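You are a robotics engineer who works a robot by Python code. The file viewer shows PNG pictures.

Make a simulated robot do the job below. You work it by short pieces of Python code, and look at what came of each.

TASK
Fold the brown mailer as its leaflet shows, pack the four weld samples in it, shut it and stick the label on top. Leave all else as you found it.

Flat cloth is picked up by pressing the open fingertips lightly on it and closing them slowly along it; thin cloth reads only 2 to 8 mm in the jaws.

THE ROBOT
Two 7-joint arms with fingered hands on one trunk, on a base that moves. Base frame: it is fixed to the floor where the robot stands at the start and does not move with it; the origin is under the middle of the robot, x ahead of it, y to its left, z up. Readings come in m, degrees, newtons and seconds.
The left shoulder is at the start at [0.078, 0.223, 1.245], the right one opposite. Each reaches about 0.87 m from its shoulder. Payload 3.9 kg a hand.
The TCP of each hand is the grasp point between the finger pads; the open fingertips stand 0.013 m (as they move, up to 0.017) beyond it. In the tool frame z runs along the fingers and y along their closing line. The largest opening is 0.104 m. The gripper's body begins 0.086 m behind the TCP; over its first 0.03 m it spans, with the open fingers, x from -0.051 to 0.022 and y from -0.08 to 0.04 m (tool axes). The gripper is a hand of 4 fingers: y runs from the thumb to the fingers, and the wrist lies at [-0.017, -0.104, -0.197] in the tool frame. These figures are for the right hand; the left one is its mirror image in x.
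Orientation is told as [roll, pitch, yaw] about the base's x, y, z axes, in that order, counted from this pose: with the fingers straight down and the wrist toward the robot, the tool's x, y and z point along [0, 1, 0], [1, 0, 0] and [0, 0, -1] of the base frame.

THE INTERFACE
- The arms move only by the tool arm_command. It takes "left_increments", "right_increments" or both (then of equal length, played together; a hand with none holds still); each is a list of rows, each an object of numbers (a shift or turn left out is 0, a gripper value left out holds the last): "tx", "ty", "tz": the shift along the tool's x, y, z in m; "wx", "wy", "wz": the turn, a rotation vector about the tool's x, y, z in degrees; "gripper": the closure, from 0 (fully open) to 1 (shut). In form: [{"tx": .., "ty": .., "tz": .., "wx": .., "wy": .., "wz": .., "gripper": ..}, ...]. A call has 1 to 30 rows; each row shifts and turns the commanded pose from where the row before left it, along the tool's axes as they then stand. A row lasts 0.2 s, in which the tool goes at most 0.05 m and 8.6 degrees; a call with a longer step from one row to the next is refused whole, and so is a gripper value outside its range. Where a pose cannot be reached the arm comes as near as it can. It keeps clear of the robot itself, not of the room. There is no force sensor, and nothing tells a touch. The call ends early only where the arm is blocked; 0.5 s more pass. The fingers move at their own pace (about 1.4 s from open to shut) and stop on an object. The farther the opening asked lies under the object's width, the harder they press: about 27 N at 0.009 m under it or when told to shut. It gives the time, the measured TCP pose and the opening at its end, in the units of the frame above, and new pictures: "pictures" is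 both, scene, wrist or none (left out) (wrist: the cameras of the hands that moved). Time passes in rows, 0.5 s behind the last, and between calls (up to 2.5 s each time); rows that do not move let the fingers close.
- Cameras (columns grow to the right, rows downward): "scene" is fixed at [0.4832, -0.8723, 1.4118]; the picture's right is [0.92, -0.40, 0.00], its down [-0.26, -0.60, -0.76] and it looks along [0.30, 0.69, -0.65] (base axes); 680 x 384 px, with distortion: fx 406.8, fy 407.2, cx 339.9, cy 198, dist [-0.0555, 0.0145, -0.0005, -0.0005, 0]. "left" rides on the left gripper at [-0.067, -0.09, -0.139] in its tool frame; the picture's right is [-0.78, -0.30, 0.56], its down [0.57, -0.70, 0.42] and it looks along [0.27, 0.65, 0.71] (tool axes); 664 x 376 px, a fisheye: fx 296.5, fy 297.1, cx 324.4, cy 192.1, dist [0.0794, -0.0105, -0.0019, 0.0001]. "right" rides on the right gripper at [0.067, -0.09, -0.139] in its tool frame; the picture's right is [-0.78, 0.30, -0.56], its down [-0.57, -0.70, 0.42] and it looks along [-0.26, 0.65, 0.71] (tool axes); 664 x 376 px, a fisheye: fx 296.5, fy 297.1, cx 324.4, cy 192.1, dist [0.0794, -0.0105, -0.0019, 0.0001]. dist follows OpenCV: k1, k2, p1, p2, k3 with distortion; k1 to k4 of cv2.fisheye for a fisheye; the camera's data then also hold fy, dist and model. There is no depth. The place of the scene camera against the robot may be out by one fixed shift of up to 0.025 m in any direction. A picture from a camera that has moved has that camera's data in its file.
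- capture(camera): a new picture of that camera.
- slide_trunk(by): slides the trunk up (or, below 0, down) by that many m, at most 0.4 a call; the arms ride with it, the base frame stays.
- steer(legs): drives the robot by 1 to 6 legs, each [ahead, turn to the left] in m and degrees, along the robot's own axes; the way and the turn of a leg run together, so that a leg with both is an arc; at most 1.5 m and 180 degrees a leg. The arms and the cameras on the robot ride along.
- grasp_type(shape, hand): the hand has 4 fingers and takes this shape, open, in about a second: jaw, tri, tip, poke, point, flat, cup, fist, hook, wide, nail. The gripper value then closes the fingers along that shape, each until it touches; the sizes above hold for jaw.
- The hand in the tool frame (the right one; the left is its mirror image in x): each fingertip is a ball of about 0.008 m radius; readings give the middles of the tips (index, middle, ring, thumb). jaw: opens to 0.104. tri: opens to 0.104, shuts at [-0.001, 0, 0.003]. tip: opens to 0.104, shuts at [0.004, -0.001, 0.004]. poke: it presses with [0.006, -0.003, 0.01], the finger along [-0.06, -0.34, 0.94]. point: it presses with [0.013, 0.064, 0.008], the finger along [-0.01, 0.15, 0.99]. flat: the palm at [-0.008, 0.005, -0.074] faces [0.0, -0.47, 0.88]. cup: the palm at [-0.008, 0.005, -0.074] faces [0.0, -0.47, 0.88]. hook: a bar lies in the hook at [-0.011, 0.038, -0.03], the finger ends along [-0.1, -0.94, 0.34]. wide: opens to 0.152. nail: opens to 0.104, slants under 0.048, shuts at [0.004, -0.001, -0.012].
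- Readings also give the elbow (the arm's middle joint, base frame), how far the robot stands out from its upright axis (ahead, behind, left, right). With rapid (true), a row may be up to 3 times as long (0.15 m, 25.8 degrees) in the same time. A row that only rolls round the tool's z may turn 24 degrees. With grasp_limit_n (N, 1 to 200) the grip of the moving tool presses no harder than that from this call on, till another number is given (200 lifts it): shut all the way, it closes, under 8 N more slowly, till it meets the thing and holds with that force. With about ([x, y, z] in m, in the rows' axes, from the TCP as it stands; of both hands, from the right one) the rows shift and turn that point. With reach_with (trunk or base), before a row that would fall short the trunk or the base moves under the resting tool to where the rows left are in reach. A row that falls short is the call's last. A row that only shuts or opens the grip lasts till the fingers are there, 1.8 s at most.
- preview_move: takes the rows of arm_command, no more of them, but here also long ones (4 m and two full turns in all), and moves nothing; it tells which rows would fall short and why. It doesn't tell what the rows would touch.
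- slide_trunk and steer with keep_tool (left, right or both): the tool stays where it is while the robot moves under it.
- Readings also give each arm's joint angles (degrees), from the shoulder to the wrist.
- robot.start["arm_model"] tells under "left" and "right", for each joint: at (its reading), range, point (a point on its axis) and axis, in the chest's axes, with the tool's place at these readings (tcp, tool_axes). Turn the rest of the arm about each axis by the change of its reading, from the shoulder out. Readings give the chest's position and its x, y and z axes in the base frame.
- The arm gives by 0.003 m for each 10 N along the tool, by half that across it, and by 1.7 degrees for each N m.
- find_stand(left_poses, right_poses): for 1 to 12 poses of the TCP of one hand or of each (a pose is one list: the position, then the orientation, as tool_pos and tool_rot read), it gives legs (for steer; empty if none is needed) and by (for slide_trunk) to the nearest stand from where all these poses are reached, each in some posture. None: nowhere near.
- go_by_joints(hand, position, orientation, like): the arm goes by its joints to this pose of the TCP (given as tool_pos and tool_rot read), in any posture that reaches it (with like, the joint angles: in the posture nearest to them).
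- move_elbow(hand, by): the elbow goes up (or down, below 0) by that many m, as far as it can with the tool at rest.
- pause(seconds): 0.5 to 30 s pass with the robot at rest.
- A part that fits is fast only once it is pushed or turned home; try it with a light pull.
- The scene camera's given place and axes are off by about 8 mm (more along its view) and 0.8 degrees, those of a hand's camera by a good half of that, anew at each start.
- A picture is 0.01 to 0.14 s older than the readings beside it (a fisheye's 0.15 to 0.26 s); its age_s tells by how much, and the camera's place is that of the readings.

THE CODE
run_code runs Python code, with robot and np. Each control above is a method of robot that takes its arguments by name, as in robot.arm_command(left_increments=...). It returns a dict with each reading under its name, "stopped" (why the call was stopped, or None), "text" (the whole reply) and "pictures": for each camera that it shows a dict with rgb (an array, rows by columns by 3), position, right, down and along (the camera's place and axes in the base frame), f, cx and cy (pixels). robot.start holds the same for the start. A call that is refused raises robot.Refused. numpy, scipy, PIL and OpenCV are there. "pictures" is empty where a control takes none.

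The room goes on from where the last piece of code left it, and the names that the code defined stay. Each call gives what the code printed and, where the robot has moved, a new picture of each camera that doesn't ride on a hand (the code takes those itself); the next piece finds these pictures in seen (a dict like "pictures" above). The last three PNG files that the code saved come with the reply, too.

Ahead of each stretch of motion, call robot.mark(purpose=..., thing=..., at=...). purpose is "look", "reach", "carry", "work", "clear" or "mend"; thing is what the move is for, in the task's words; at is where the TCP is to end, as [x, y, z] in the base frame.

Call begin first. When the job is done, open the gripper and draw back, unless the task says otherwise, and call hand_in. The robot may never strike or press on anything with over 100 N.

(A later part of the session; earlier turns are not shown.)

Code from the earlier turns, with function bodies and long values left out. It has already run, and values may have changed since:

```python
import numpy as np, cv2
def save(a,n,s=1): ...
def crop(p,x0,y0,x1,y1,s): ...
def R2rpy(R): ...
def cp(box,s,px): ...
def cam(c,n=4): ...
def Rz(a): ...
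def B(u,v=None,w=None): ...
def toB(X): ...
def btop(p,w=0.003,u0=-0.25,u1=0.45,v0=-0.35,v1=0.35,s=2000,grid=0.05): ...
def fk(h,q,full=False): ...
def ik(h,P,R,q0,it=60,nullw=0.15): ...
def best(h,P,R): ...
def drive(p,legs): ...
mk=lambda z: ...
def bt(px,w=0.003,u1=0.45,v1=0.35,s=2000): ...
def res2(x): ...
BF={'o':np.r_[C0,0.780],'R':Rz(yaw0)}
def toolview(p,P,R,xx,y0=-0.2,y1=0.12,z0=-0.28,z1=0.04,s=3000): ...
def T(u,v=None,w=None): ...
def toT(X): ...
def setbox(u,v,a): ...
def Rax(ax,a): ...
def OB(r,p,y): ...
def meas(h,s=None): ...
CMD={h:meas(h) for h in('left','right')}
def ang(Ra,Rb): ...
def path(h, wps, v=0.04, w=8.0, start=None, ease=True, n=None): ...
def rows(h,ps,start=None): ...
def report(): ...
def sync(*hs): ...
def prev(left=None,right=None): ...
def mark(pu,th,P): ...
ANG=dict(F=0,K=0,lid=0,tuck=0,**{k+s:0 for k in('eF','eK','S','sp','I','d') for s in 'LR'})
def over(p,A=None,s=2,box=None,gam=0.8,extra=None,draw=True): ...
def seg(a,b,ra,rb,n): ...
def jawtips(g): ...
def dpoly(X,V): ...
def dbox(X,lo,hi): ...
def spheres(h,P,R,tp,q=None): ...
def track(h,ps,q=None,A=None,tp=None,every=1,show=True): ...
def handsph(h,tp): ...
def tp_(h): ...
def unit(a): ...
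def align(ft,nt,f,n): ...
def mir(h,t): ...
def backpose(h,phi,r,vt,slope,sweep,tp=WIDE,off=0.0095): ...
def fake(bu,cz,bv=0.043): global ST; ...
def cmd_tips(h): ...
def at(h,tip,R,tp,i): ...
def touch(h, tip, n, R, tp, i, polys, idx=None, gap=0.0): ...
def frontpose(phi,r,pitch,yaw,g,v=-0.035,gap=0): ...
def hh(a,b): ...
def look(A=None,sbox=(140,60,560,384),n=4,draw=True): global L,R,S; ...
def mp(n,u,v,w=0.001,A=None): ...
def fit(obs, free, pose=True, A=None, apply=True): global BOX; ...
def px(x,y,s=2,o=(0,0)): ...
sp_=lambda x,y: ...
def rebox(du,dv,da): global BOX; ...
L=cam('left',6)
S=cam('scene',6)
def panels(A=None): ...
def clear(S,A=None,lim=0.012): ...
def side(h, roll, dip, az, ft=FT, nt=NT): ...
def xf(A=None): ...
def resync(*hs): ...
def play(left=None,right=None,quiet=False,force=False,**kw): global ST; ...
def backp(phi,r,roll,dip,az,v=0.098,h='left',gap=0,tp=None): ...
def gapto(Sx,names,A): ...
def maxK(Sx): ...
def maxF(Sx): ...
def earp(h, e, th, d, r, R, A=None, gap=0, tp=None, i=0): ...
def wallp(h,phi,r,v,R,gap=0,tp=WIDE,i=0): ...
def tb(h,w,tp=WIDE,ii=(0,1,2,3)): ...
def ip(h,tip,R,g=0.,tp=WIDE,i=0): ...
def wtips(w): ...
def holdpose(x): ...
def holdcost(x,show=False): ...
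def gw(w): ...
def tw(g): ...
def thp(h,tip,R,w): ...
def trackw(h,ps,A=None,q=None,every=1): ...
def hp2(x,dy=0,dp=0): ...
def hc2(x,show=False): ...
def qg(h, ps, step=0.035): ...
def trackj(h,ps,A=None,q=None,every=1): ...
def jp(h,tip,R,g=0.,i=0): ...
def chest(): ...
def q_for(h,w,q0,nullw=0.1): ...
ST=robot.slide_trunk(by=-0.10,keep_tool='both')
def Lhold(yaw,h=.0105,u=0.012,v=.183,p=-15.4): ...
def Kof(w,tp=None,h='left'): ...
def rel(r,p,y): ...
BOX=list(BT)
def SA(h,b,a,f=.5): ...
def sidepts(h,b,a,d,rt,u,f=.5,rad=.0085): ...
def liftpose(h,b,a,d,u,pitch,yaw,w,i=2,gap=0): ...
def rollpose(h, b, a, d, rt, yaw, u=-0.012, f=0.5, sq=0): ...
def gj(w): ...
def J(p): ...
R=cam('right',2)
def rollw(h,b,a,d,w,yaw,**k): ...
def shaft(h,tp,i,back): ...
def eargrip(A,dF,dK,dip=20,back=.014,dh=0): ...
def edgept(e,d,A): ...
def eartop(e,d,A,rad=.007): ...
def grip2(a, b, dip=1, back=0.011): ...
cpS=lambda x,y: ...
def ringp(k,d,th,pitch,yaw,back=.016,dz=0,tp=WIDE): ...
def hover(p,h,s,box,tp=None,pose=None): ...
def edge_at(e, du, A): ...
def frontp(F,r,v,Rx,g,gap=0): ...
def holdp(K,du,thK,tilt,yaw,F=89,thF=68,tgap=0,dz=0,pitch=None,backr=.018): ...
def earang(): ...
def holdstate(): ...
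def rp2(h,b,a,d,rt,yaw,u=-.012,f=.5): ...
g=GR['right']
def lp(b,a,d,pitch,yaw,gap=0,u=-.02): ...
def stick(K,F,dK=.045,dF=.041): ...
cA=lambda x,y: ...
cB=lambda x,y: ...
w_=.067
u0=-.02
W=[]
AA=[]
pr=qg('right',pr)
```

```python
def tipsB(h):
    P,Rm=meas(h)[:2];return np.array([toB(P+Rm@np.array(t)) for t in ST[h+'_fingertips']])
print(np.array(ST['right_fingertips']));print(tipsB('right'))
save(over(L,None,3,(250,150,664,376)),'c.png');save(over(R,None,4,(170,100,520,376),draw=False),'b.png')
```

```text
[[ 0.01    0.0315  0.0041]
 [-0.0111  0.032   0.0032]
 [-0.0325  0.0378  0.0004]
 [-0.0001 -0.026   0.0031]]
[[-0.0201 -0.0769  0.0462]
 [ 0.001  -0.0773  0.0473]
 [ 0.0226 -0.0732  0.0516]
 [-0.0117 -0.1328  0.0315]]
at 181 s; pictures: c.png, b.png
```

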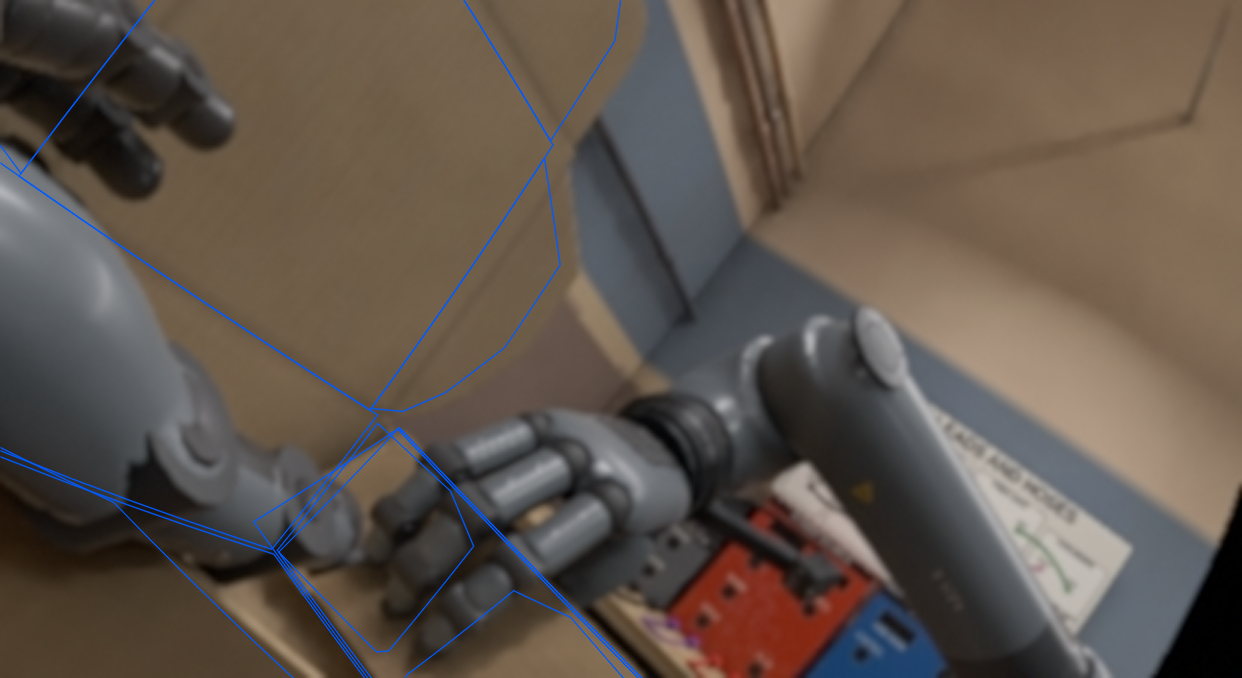

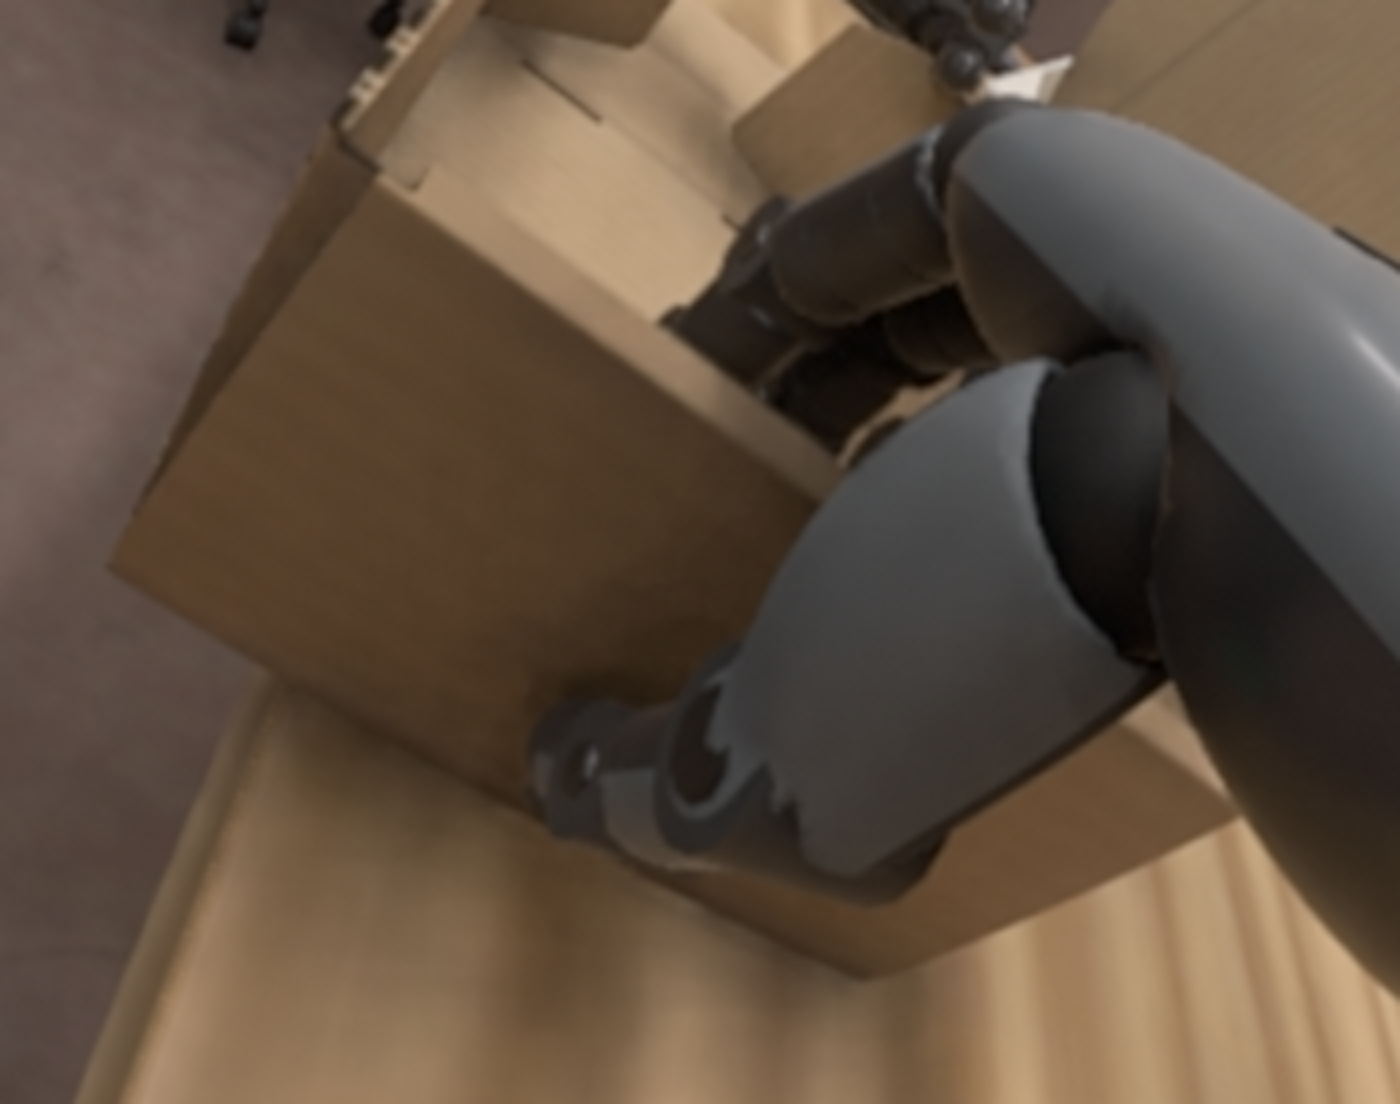

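```python
def enh(p,box,s,lo=2,hi=99):
    a=crop(p,*box,s).astype(float);g_=a.mean(2);l,h_=np.percentile(g_,[lo,hi]);return np.ascontiguousarray(np.clip((a-l)/(h_-l)*255,0,255).astype(np.uint8))
S=cam('scene',10);L=cam('left',10)
save(enh(S,(280,300,355,365),16,25,99),'a.png');save(over(S,SA('right',90,142),16,(280,300,355,365)),'b.png');save(enh(L,(320,270,450,376),10,5,90),'c.png')
```

```text
at 181 s; pictures: a.png, b.png, c.png
```

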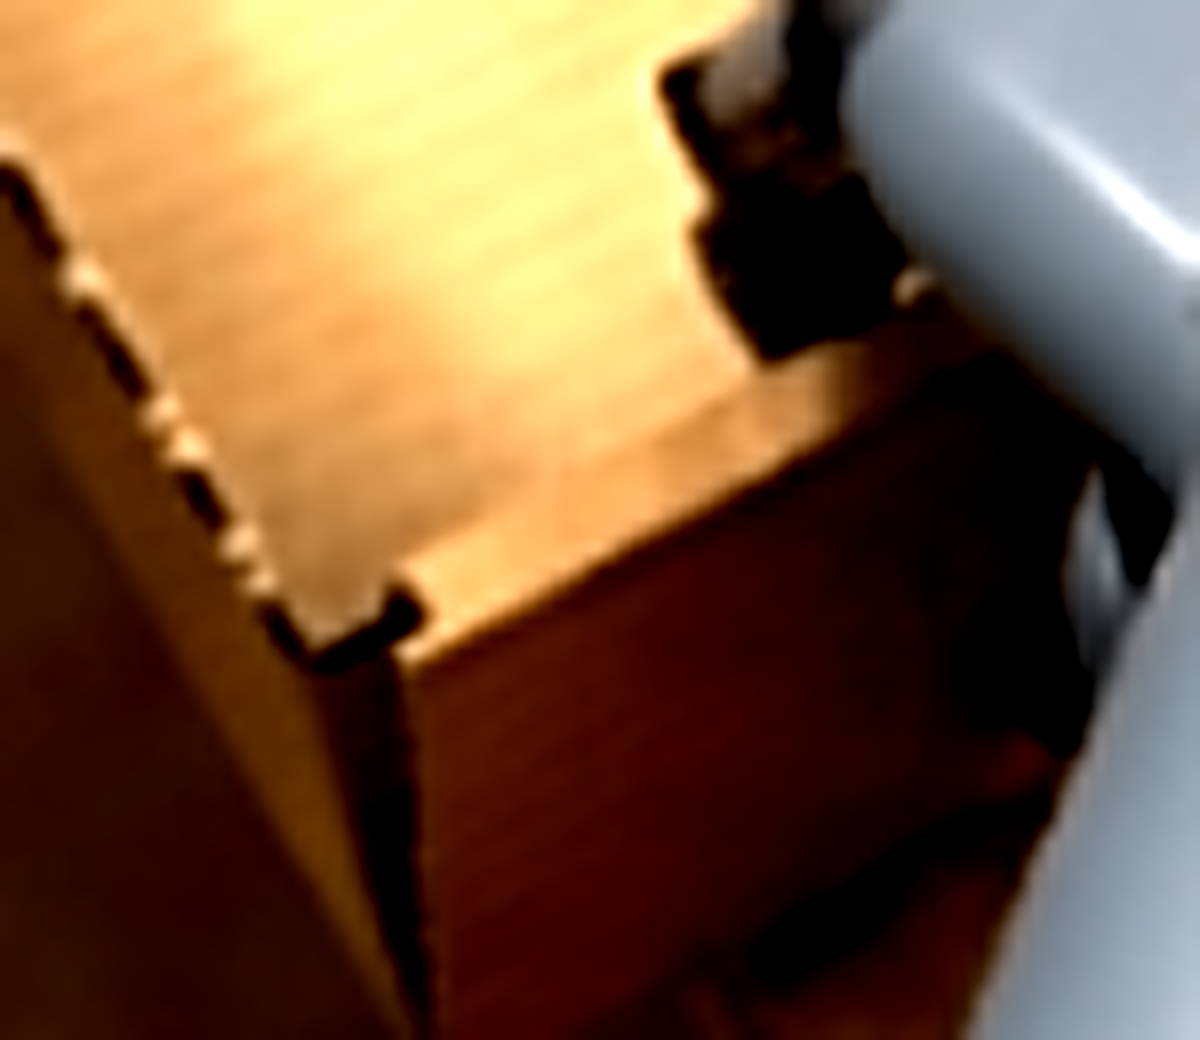

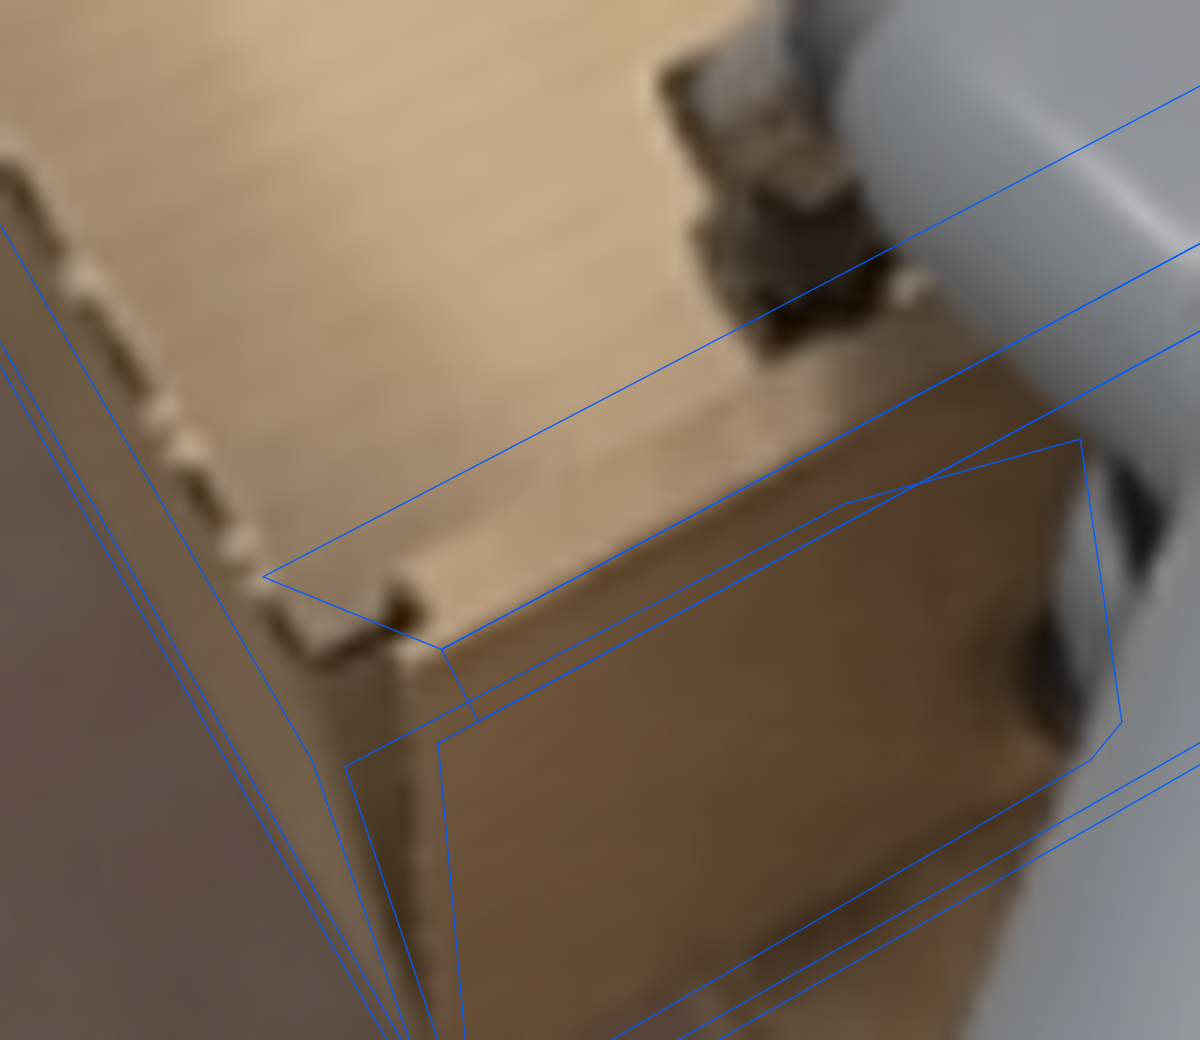

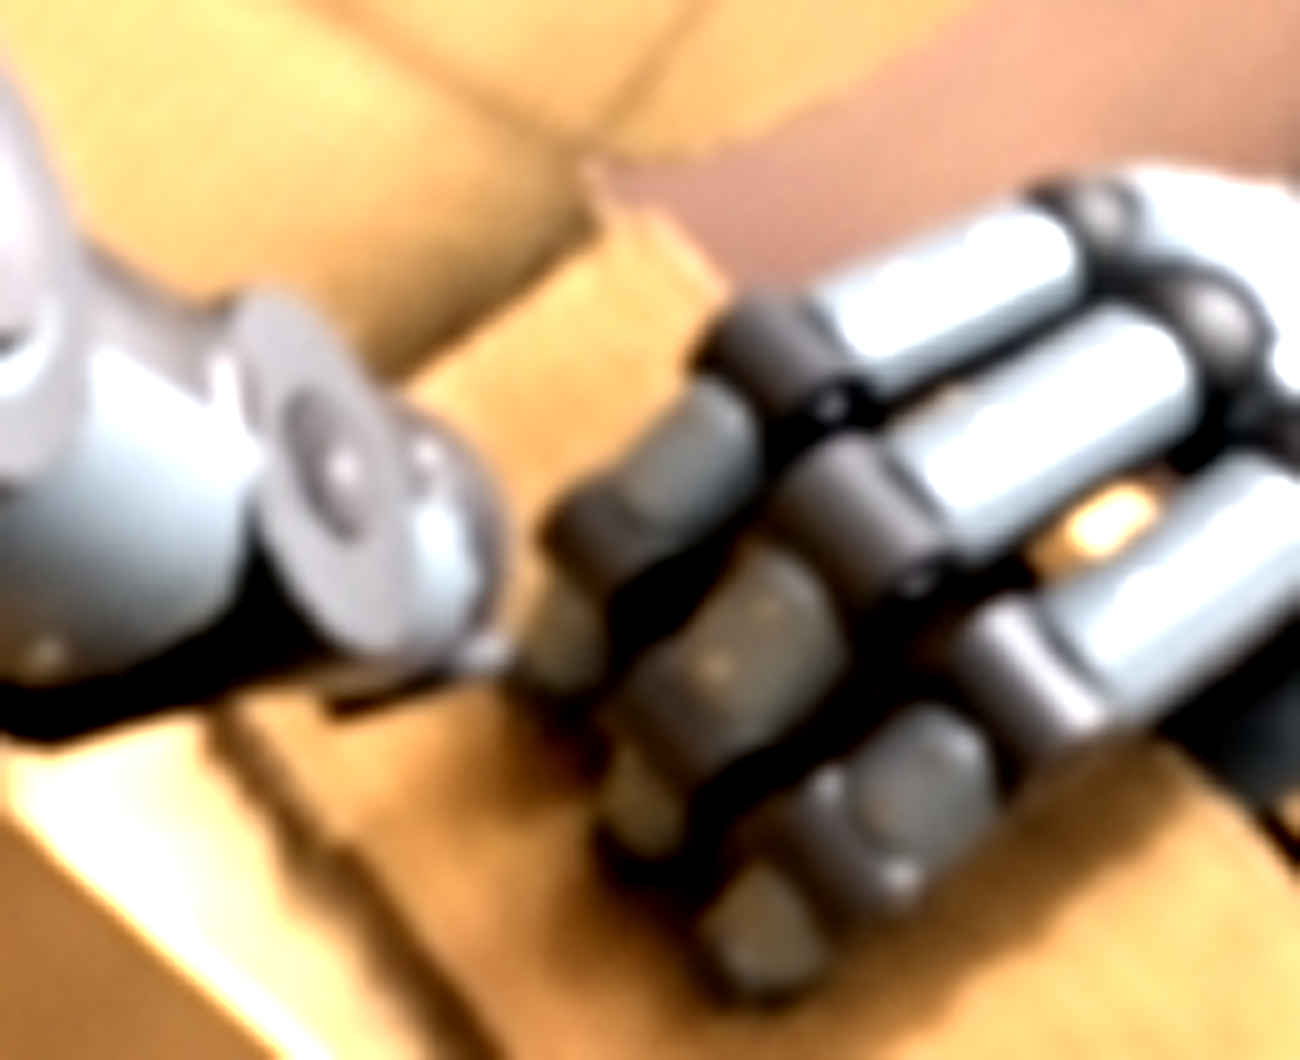

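```python
r=robot.capture(camera='right');print(r['text'][:900]);
if 'right_fingertips' in r: ST=r
print(tipsB('right'));look();save(over(R,None,4,(170,40,520,376)),'b.png')
```

```text
taken
[[-0.0201 -0.0769  0.0462]
 [ 0.001  -0.0773  0.0473]
 [ 0.0226 -0.0732  0.0516]
 [-0.0117 -0.1328  0.0315]]
at 181 s; pictures: r.png, s.png, b.png
```

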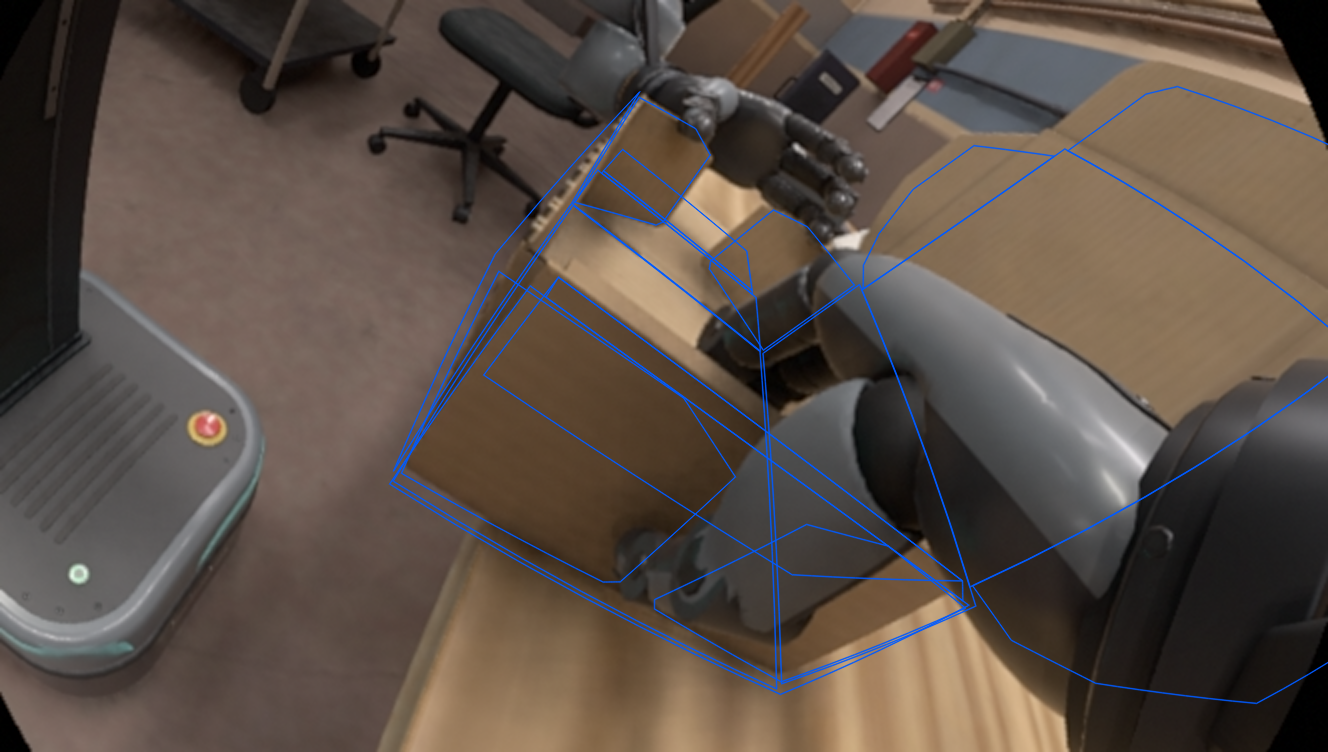

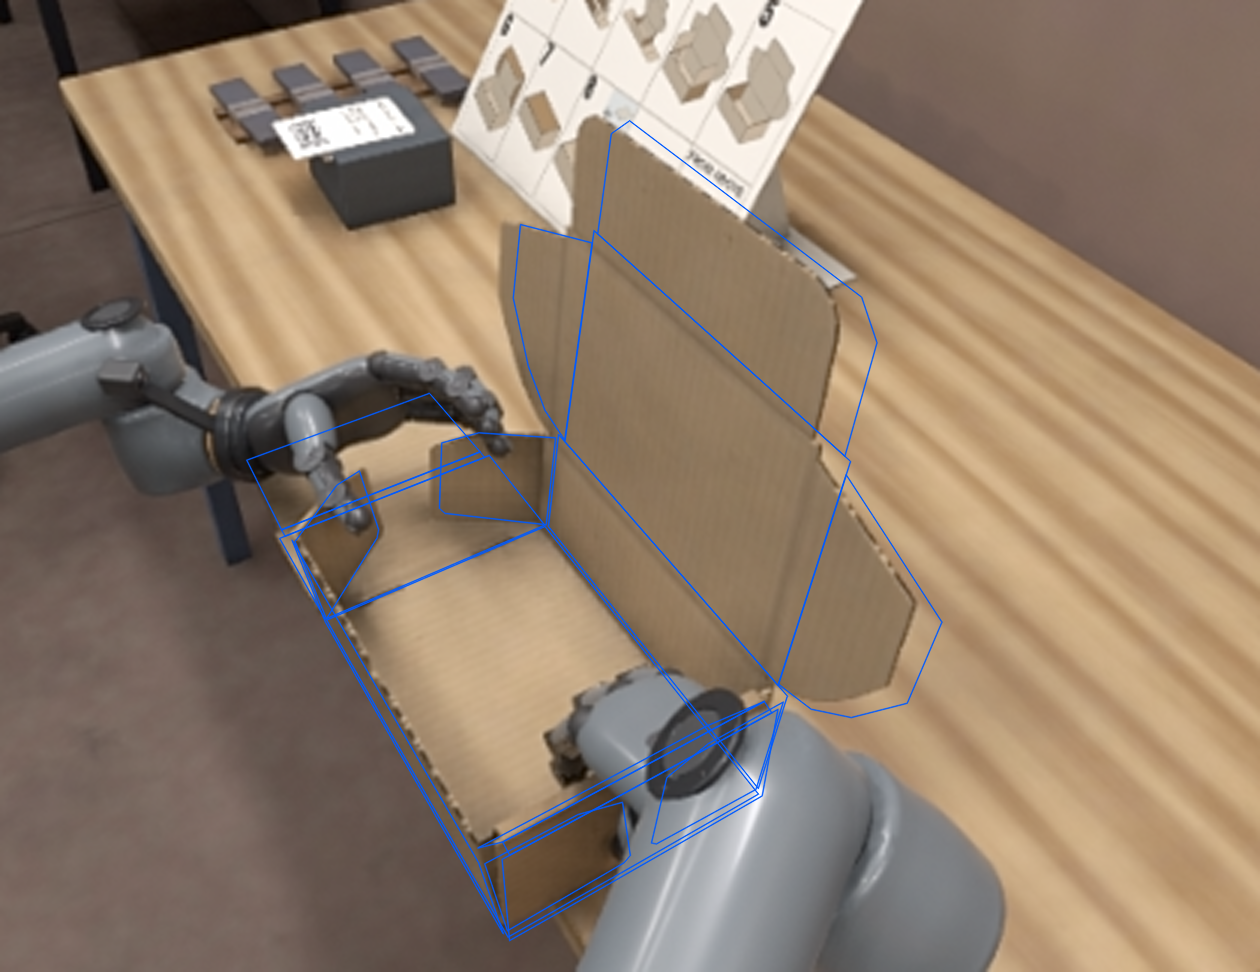

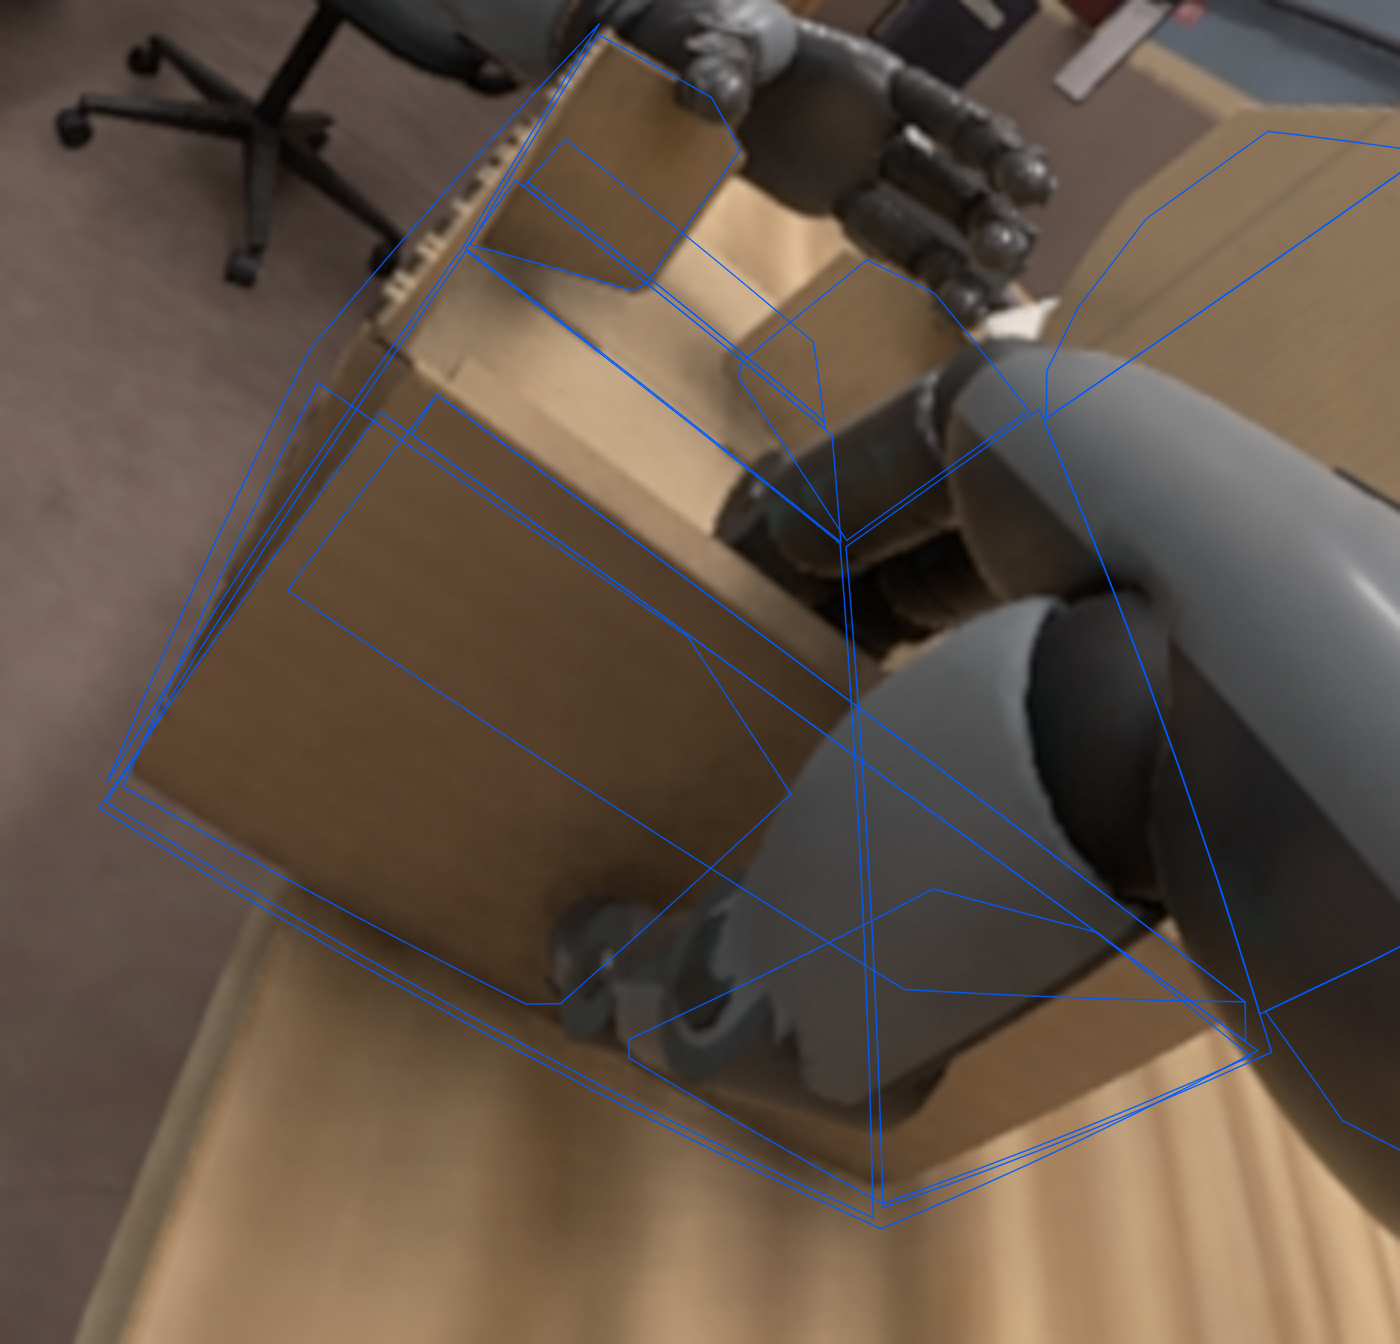

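```python
import re,ast
def nowtips(h):
    t=robot.preview_move(**{h+'_increments':[{'tx':0.}]})['text'];m=re.search(h+r' fingertips.*?: (\[\[.*\]\])',t);return np.array([toB(np.array(x)) for x in ast.literal_eval(m.group(1))])
print(nowtips('right'),toB(CMD['right'][0]))
cB=lambda x,y:px(x,y,4,(170,40))
obs=[(S,sp_(358,606),'floor',-.0585,.1167),(S,sp_(402,588),'floor',-.0255,.1167),(S,sp_(474,558),'floor',.0255,.1167),(S,sp_(516,541),'floor',.0585,.1167)][:0]+[
(R,cB(130,772),'SR',-.081,-.1235,0),(R,cB(878,1188),'SR',.081,-.1235,0),(R,cB(415,368),'SR',-.081,-.206,0),(R,cB(372,322),'F',-.162,-.12),(R,cB(603,32),'F',-.162,.12),
(S,px(312,662,16,(280,300)),'F',-.162,-.12),(S,px(405,665,16,(280,300)),'SR',-.081,-.206,0),(S,sp_(917,602),'dR',.282,-.186),(S,sp_(888,685),'dR',.228,-.186),(S,sp_(502,222),'dL',.282,.186),(S,sp_(297,538),'F',-.162,.12),(S,sp_(278,535),'SL',-.081,.206)][:-1]
ANG.update(roll=-1,H=2)
fit(obs,['K','F','SR','roll','H']);print(nowtips('right'));look();save(over(S,None,8,(210,160,360,270)),'c.png')
```

```text
[[-0.0203 -0.087   0.044 ]
 [-0.0001 -0.0871  0.044 ]
 [ 0.021  -0.0812  0.049 ]
 [-0.0119 -0.1248  0.035 ]] [-0.0122 -0.1094  0.0412]
box [-0.145  -0.0089 -0.4864] {'K': 84.5, 'F': 85.7, 'SR': 90.6, 'roll': -1.0, 'H': -1.3} res [-1.4  0.3  1.9  0.8 -0.4  0.6 -0.1  0.6  0.2  0.1 -1.  -1.1 -0.8 -1.  -0.3 -0.3 -0.6 -0.5  0.4  0.1 -2.1 -2.3]
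[[-0.0207 -0.096   0.044 ]
 [-0.0005 -0.0961  0.044 ]
 [ 0.0206 -0.0903  0.049 ]
 [-0.0125 -0.1337  0.035 ]]
at 181 s; pictures: scene, r.png, s.png, c.png
```

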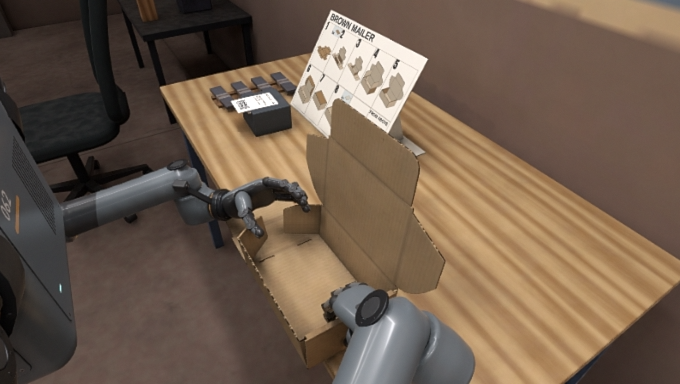

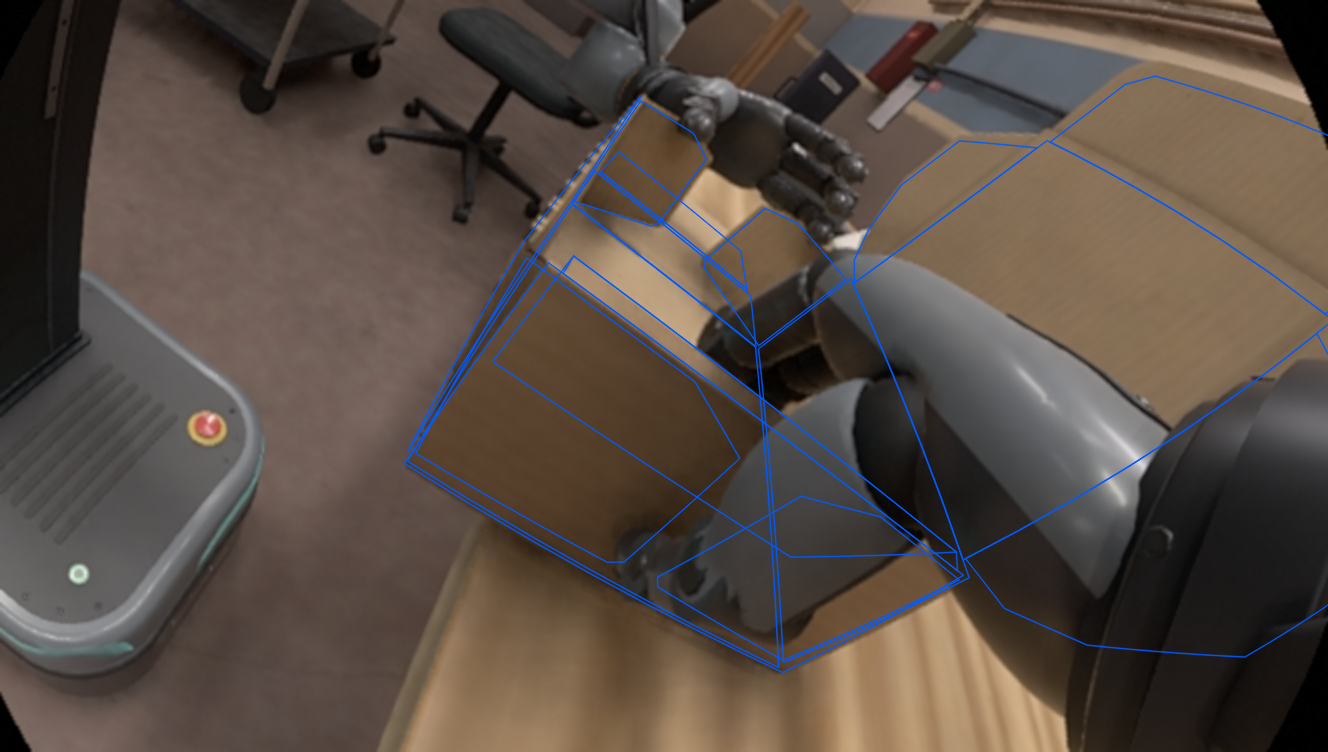

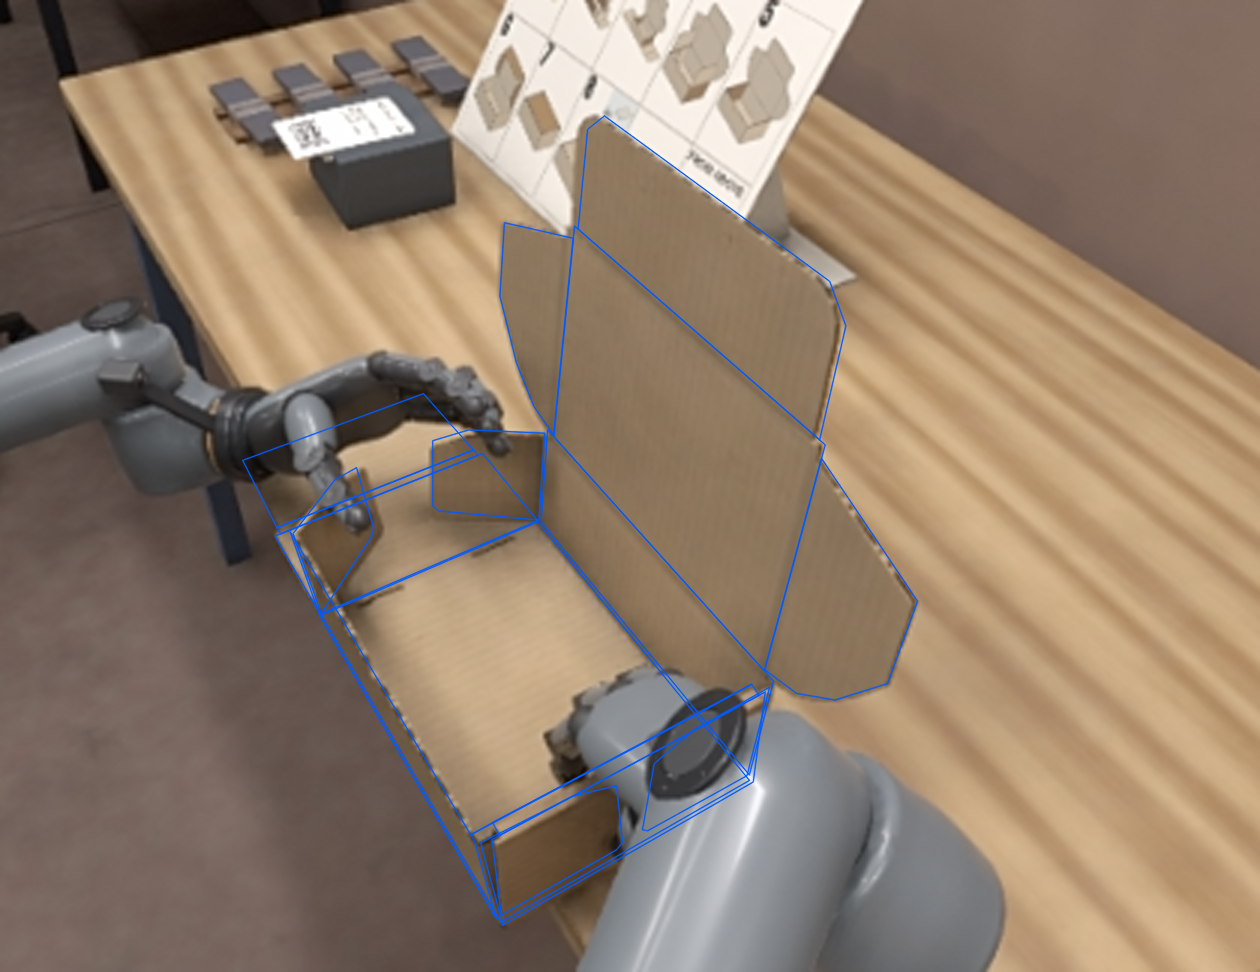

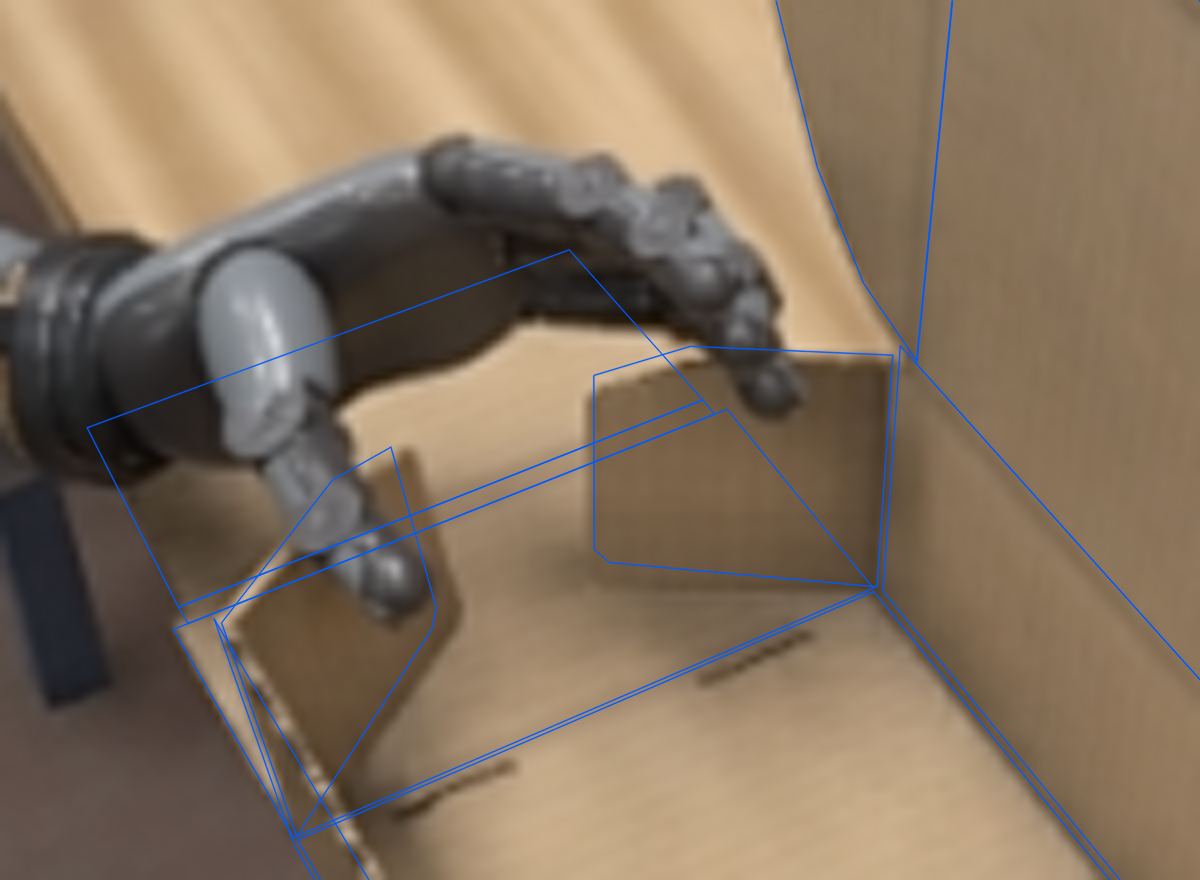

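```python
ANG.update(roll=0,H=0,K=86,F=86);BOX[1]-=.0005;setbox(*BOX)
P,Rx=CMD['right'];b=toB(P);print(b)
b1=b+[0,-.0045,-.002]
pr=path('right',[(B(b1),OB(0,-12,88),1.)],n=5,ease=False);pr=[(a,b_,1.) for a,b_,c in pr]+[(pr[-1][0],pr[-1][1],1.)]*4
play(None,pr);print(tipsB('right'));print(ST['text'].split('\n')[-3:])
```

```text
[-0.0128 -0.1179  0.0412]
left B [-0.0066  0.1088  0.1058] err mm [ 0.  -1.8  1. ] deg 0.3 w 0.0818 q [-23.5, 13.6, -5.3, 120.6, 115.8, -41.9, -19.6]
right B [-0.0128 -0.1218  0.0388] err mm [ 0.   0.6 -0.4] deg 0.6 w 0.0123 q [7.1, 55.1, -15.8, 120.1, 96.4, -71.4, -56.1]
[[-0.0205 -0.1087  0.0382]
 [-0.001  -0.1093  0.0387]
 [ 0.0191 -0.1077  0.0426]
 [-0.0136 -0.1287  0.0367]]
['stands out: [0.51, 0.24, 0.341, 0.535]', 'chest position: [0.1765, -0.4689, 1.1444]', 'chest axes: [[0.9904, 0.1382, 0.0003], [-0.1382, 0.9904, 0.0002], [-0.0003, -0.0002, 1.0]]']
at 183 s; pictures: scene
```

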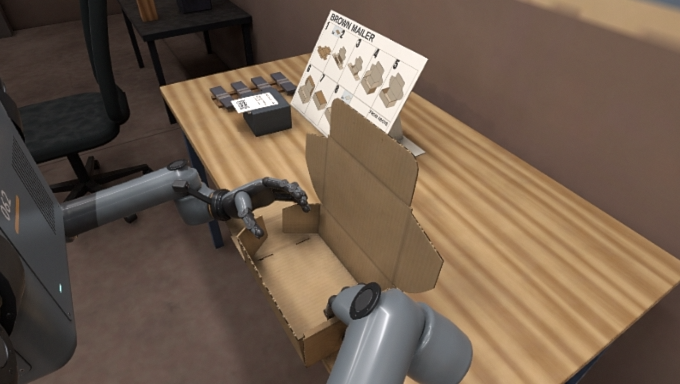

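```python
print(ST['text']);print(nowtips('right'));ANG.update(SA('right',90,180));look();save(enh(L,(300,270,450,376),8,3,90),'c.png');save(over(R,None,4,(170,40,520,376),draw=False),'b.png');save(over(S,None,12,(270,280,380,375),draw=False),'a.png')
```

```text
t: 183.4
left_tool_pos: [0.6022, -0.343, 0.8858]
left_tool_rot: [-93.6, -18.9, 16.5]
left_gripper_width: 0.0818
left_shape: wide
left_fingertips: [[-0.011, 0.0479, 0.0038], [0.0113, 0.0485, 0.0045], [0.0339, 0.0485, 0.0012], [-0.0009, -0.0486, 0.0029]]
left_joint angles: [-23.5, 13.6, -5.3, 120.6, 115.8, -41.9, -19.6]
left_elbow: [0.1142, -0.1889, 0.8739]
right_tool_pos: [0.632, -0.5718, 0.8188]
right_tool_rot: [0.3, -12.4, 97.2]
right_gripper_width: 0.0123
right_shape: jaw
right_fingertips: [[0.0081, 0.0125, 0.0034], [-0.0114, 0.0126, 0.0028], [-0.0314, 0.0156, -0.0006], [0.0006, -0.0072, 0.0006]]
right_joint angles: [7.1, 55.1, -15.8, 120.1, 96.4, -71.4, -56.1]
right_elbow: [0.3673, -0.9, 0.9785]
right joints allow a turn about the tool's z of: [150.0, -160.0]
trunk travel left (down, up): [-0.597, 0.343]
robot x, y, heading: [0.1741, -0.4674, 7.6]
stands out: [0.51, 0.24, 0.341, 0.535]
chest position: [0.1765, -0.4689, 1.1444]
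chest axes: [[0.9904, 0.1382, 0.0003], [-0.1382, 0.9904, 0.0002], [-0.0003, -0.0002, 1.0]]
[[-0.0198 -0.1088  0.038 ]
 [-0.0007 -0.1098  0.038 ]
 [ 0.0188 -0.1078  0.042 ]
 [-0.0129 -0.1291  0.036 ]]
at 183 s; pictures: scene, c.png, b.png, a.png
```

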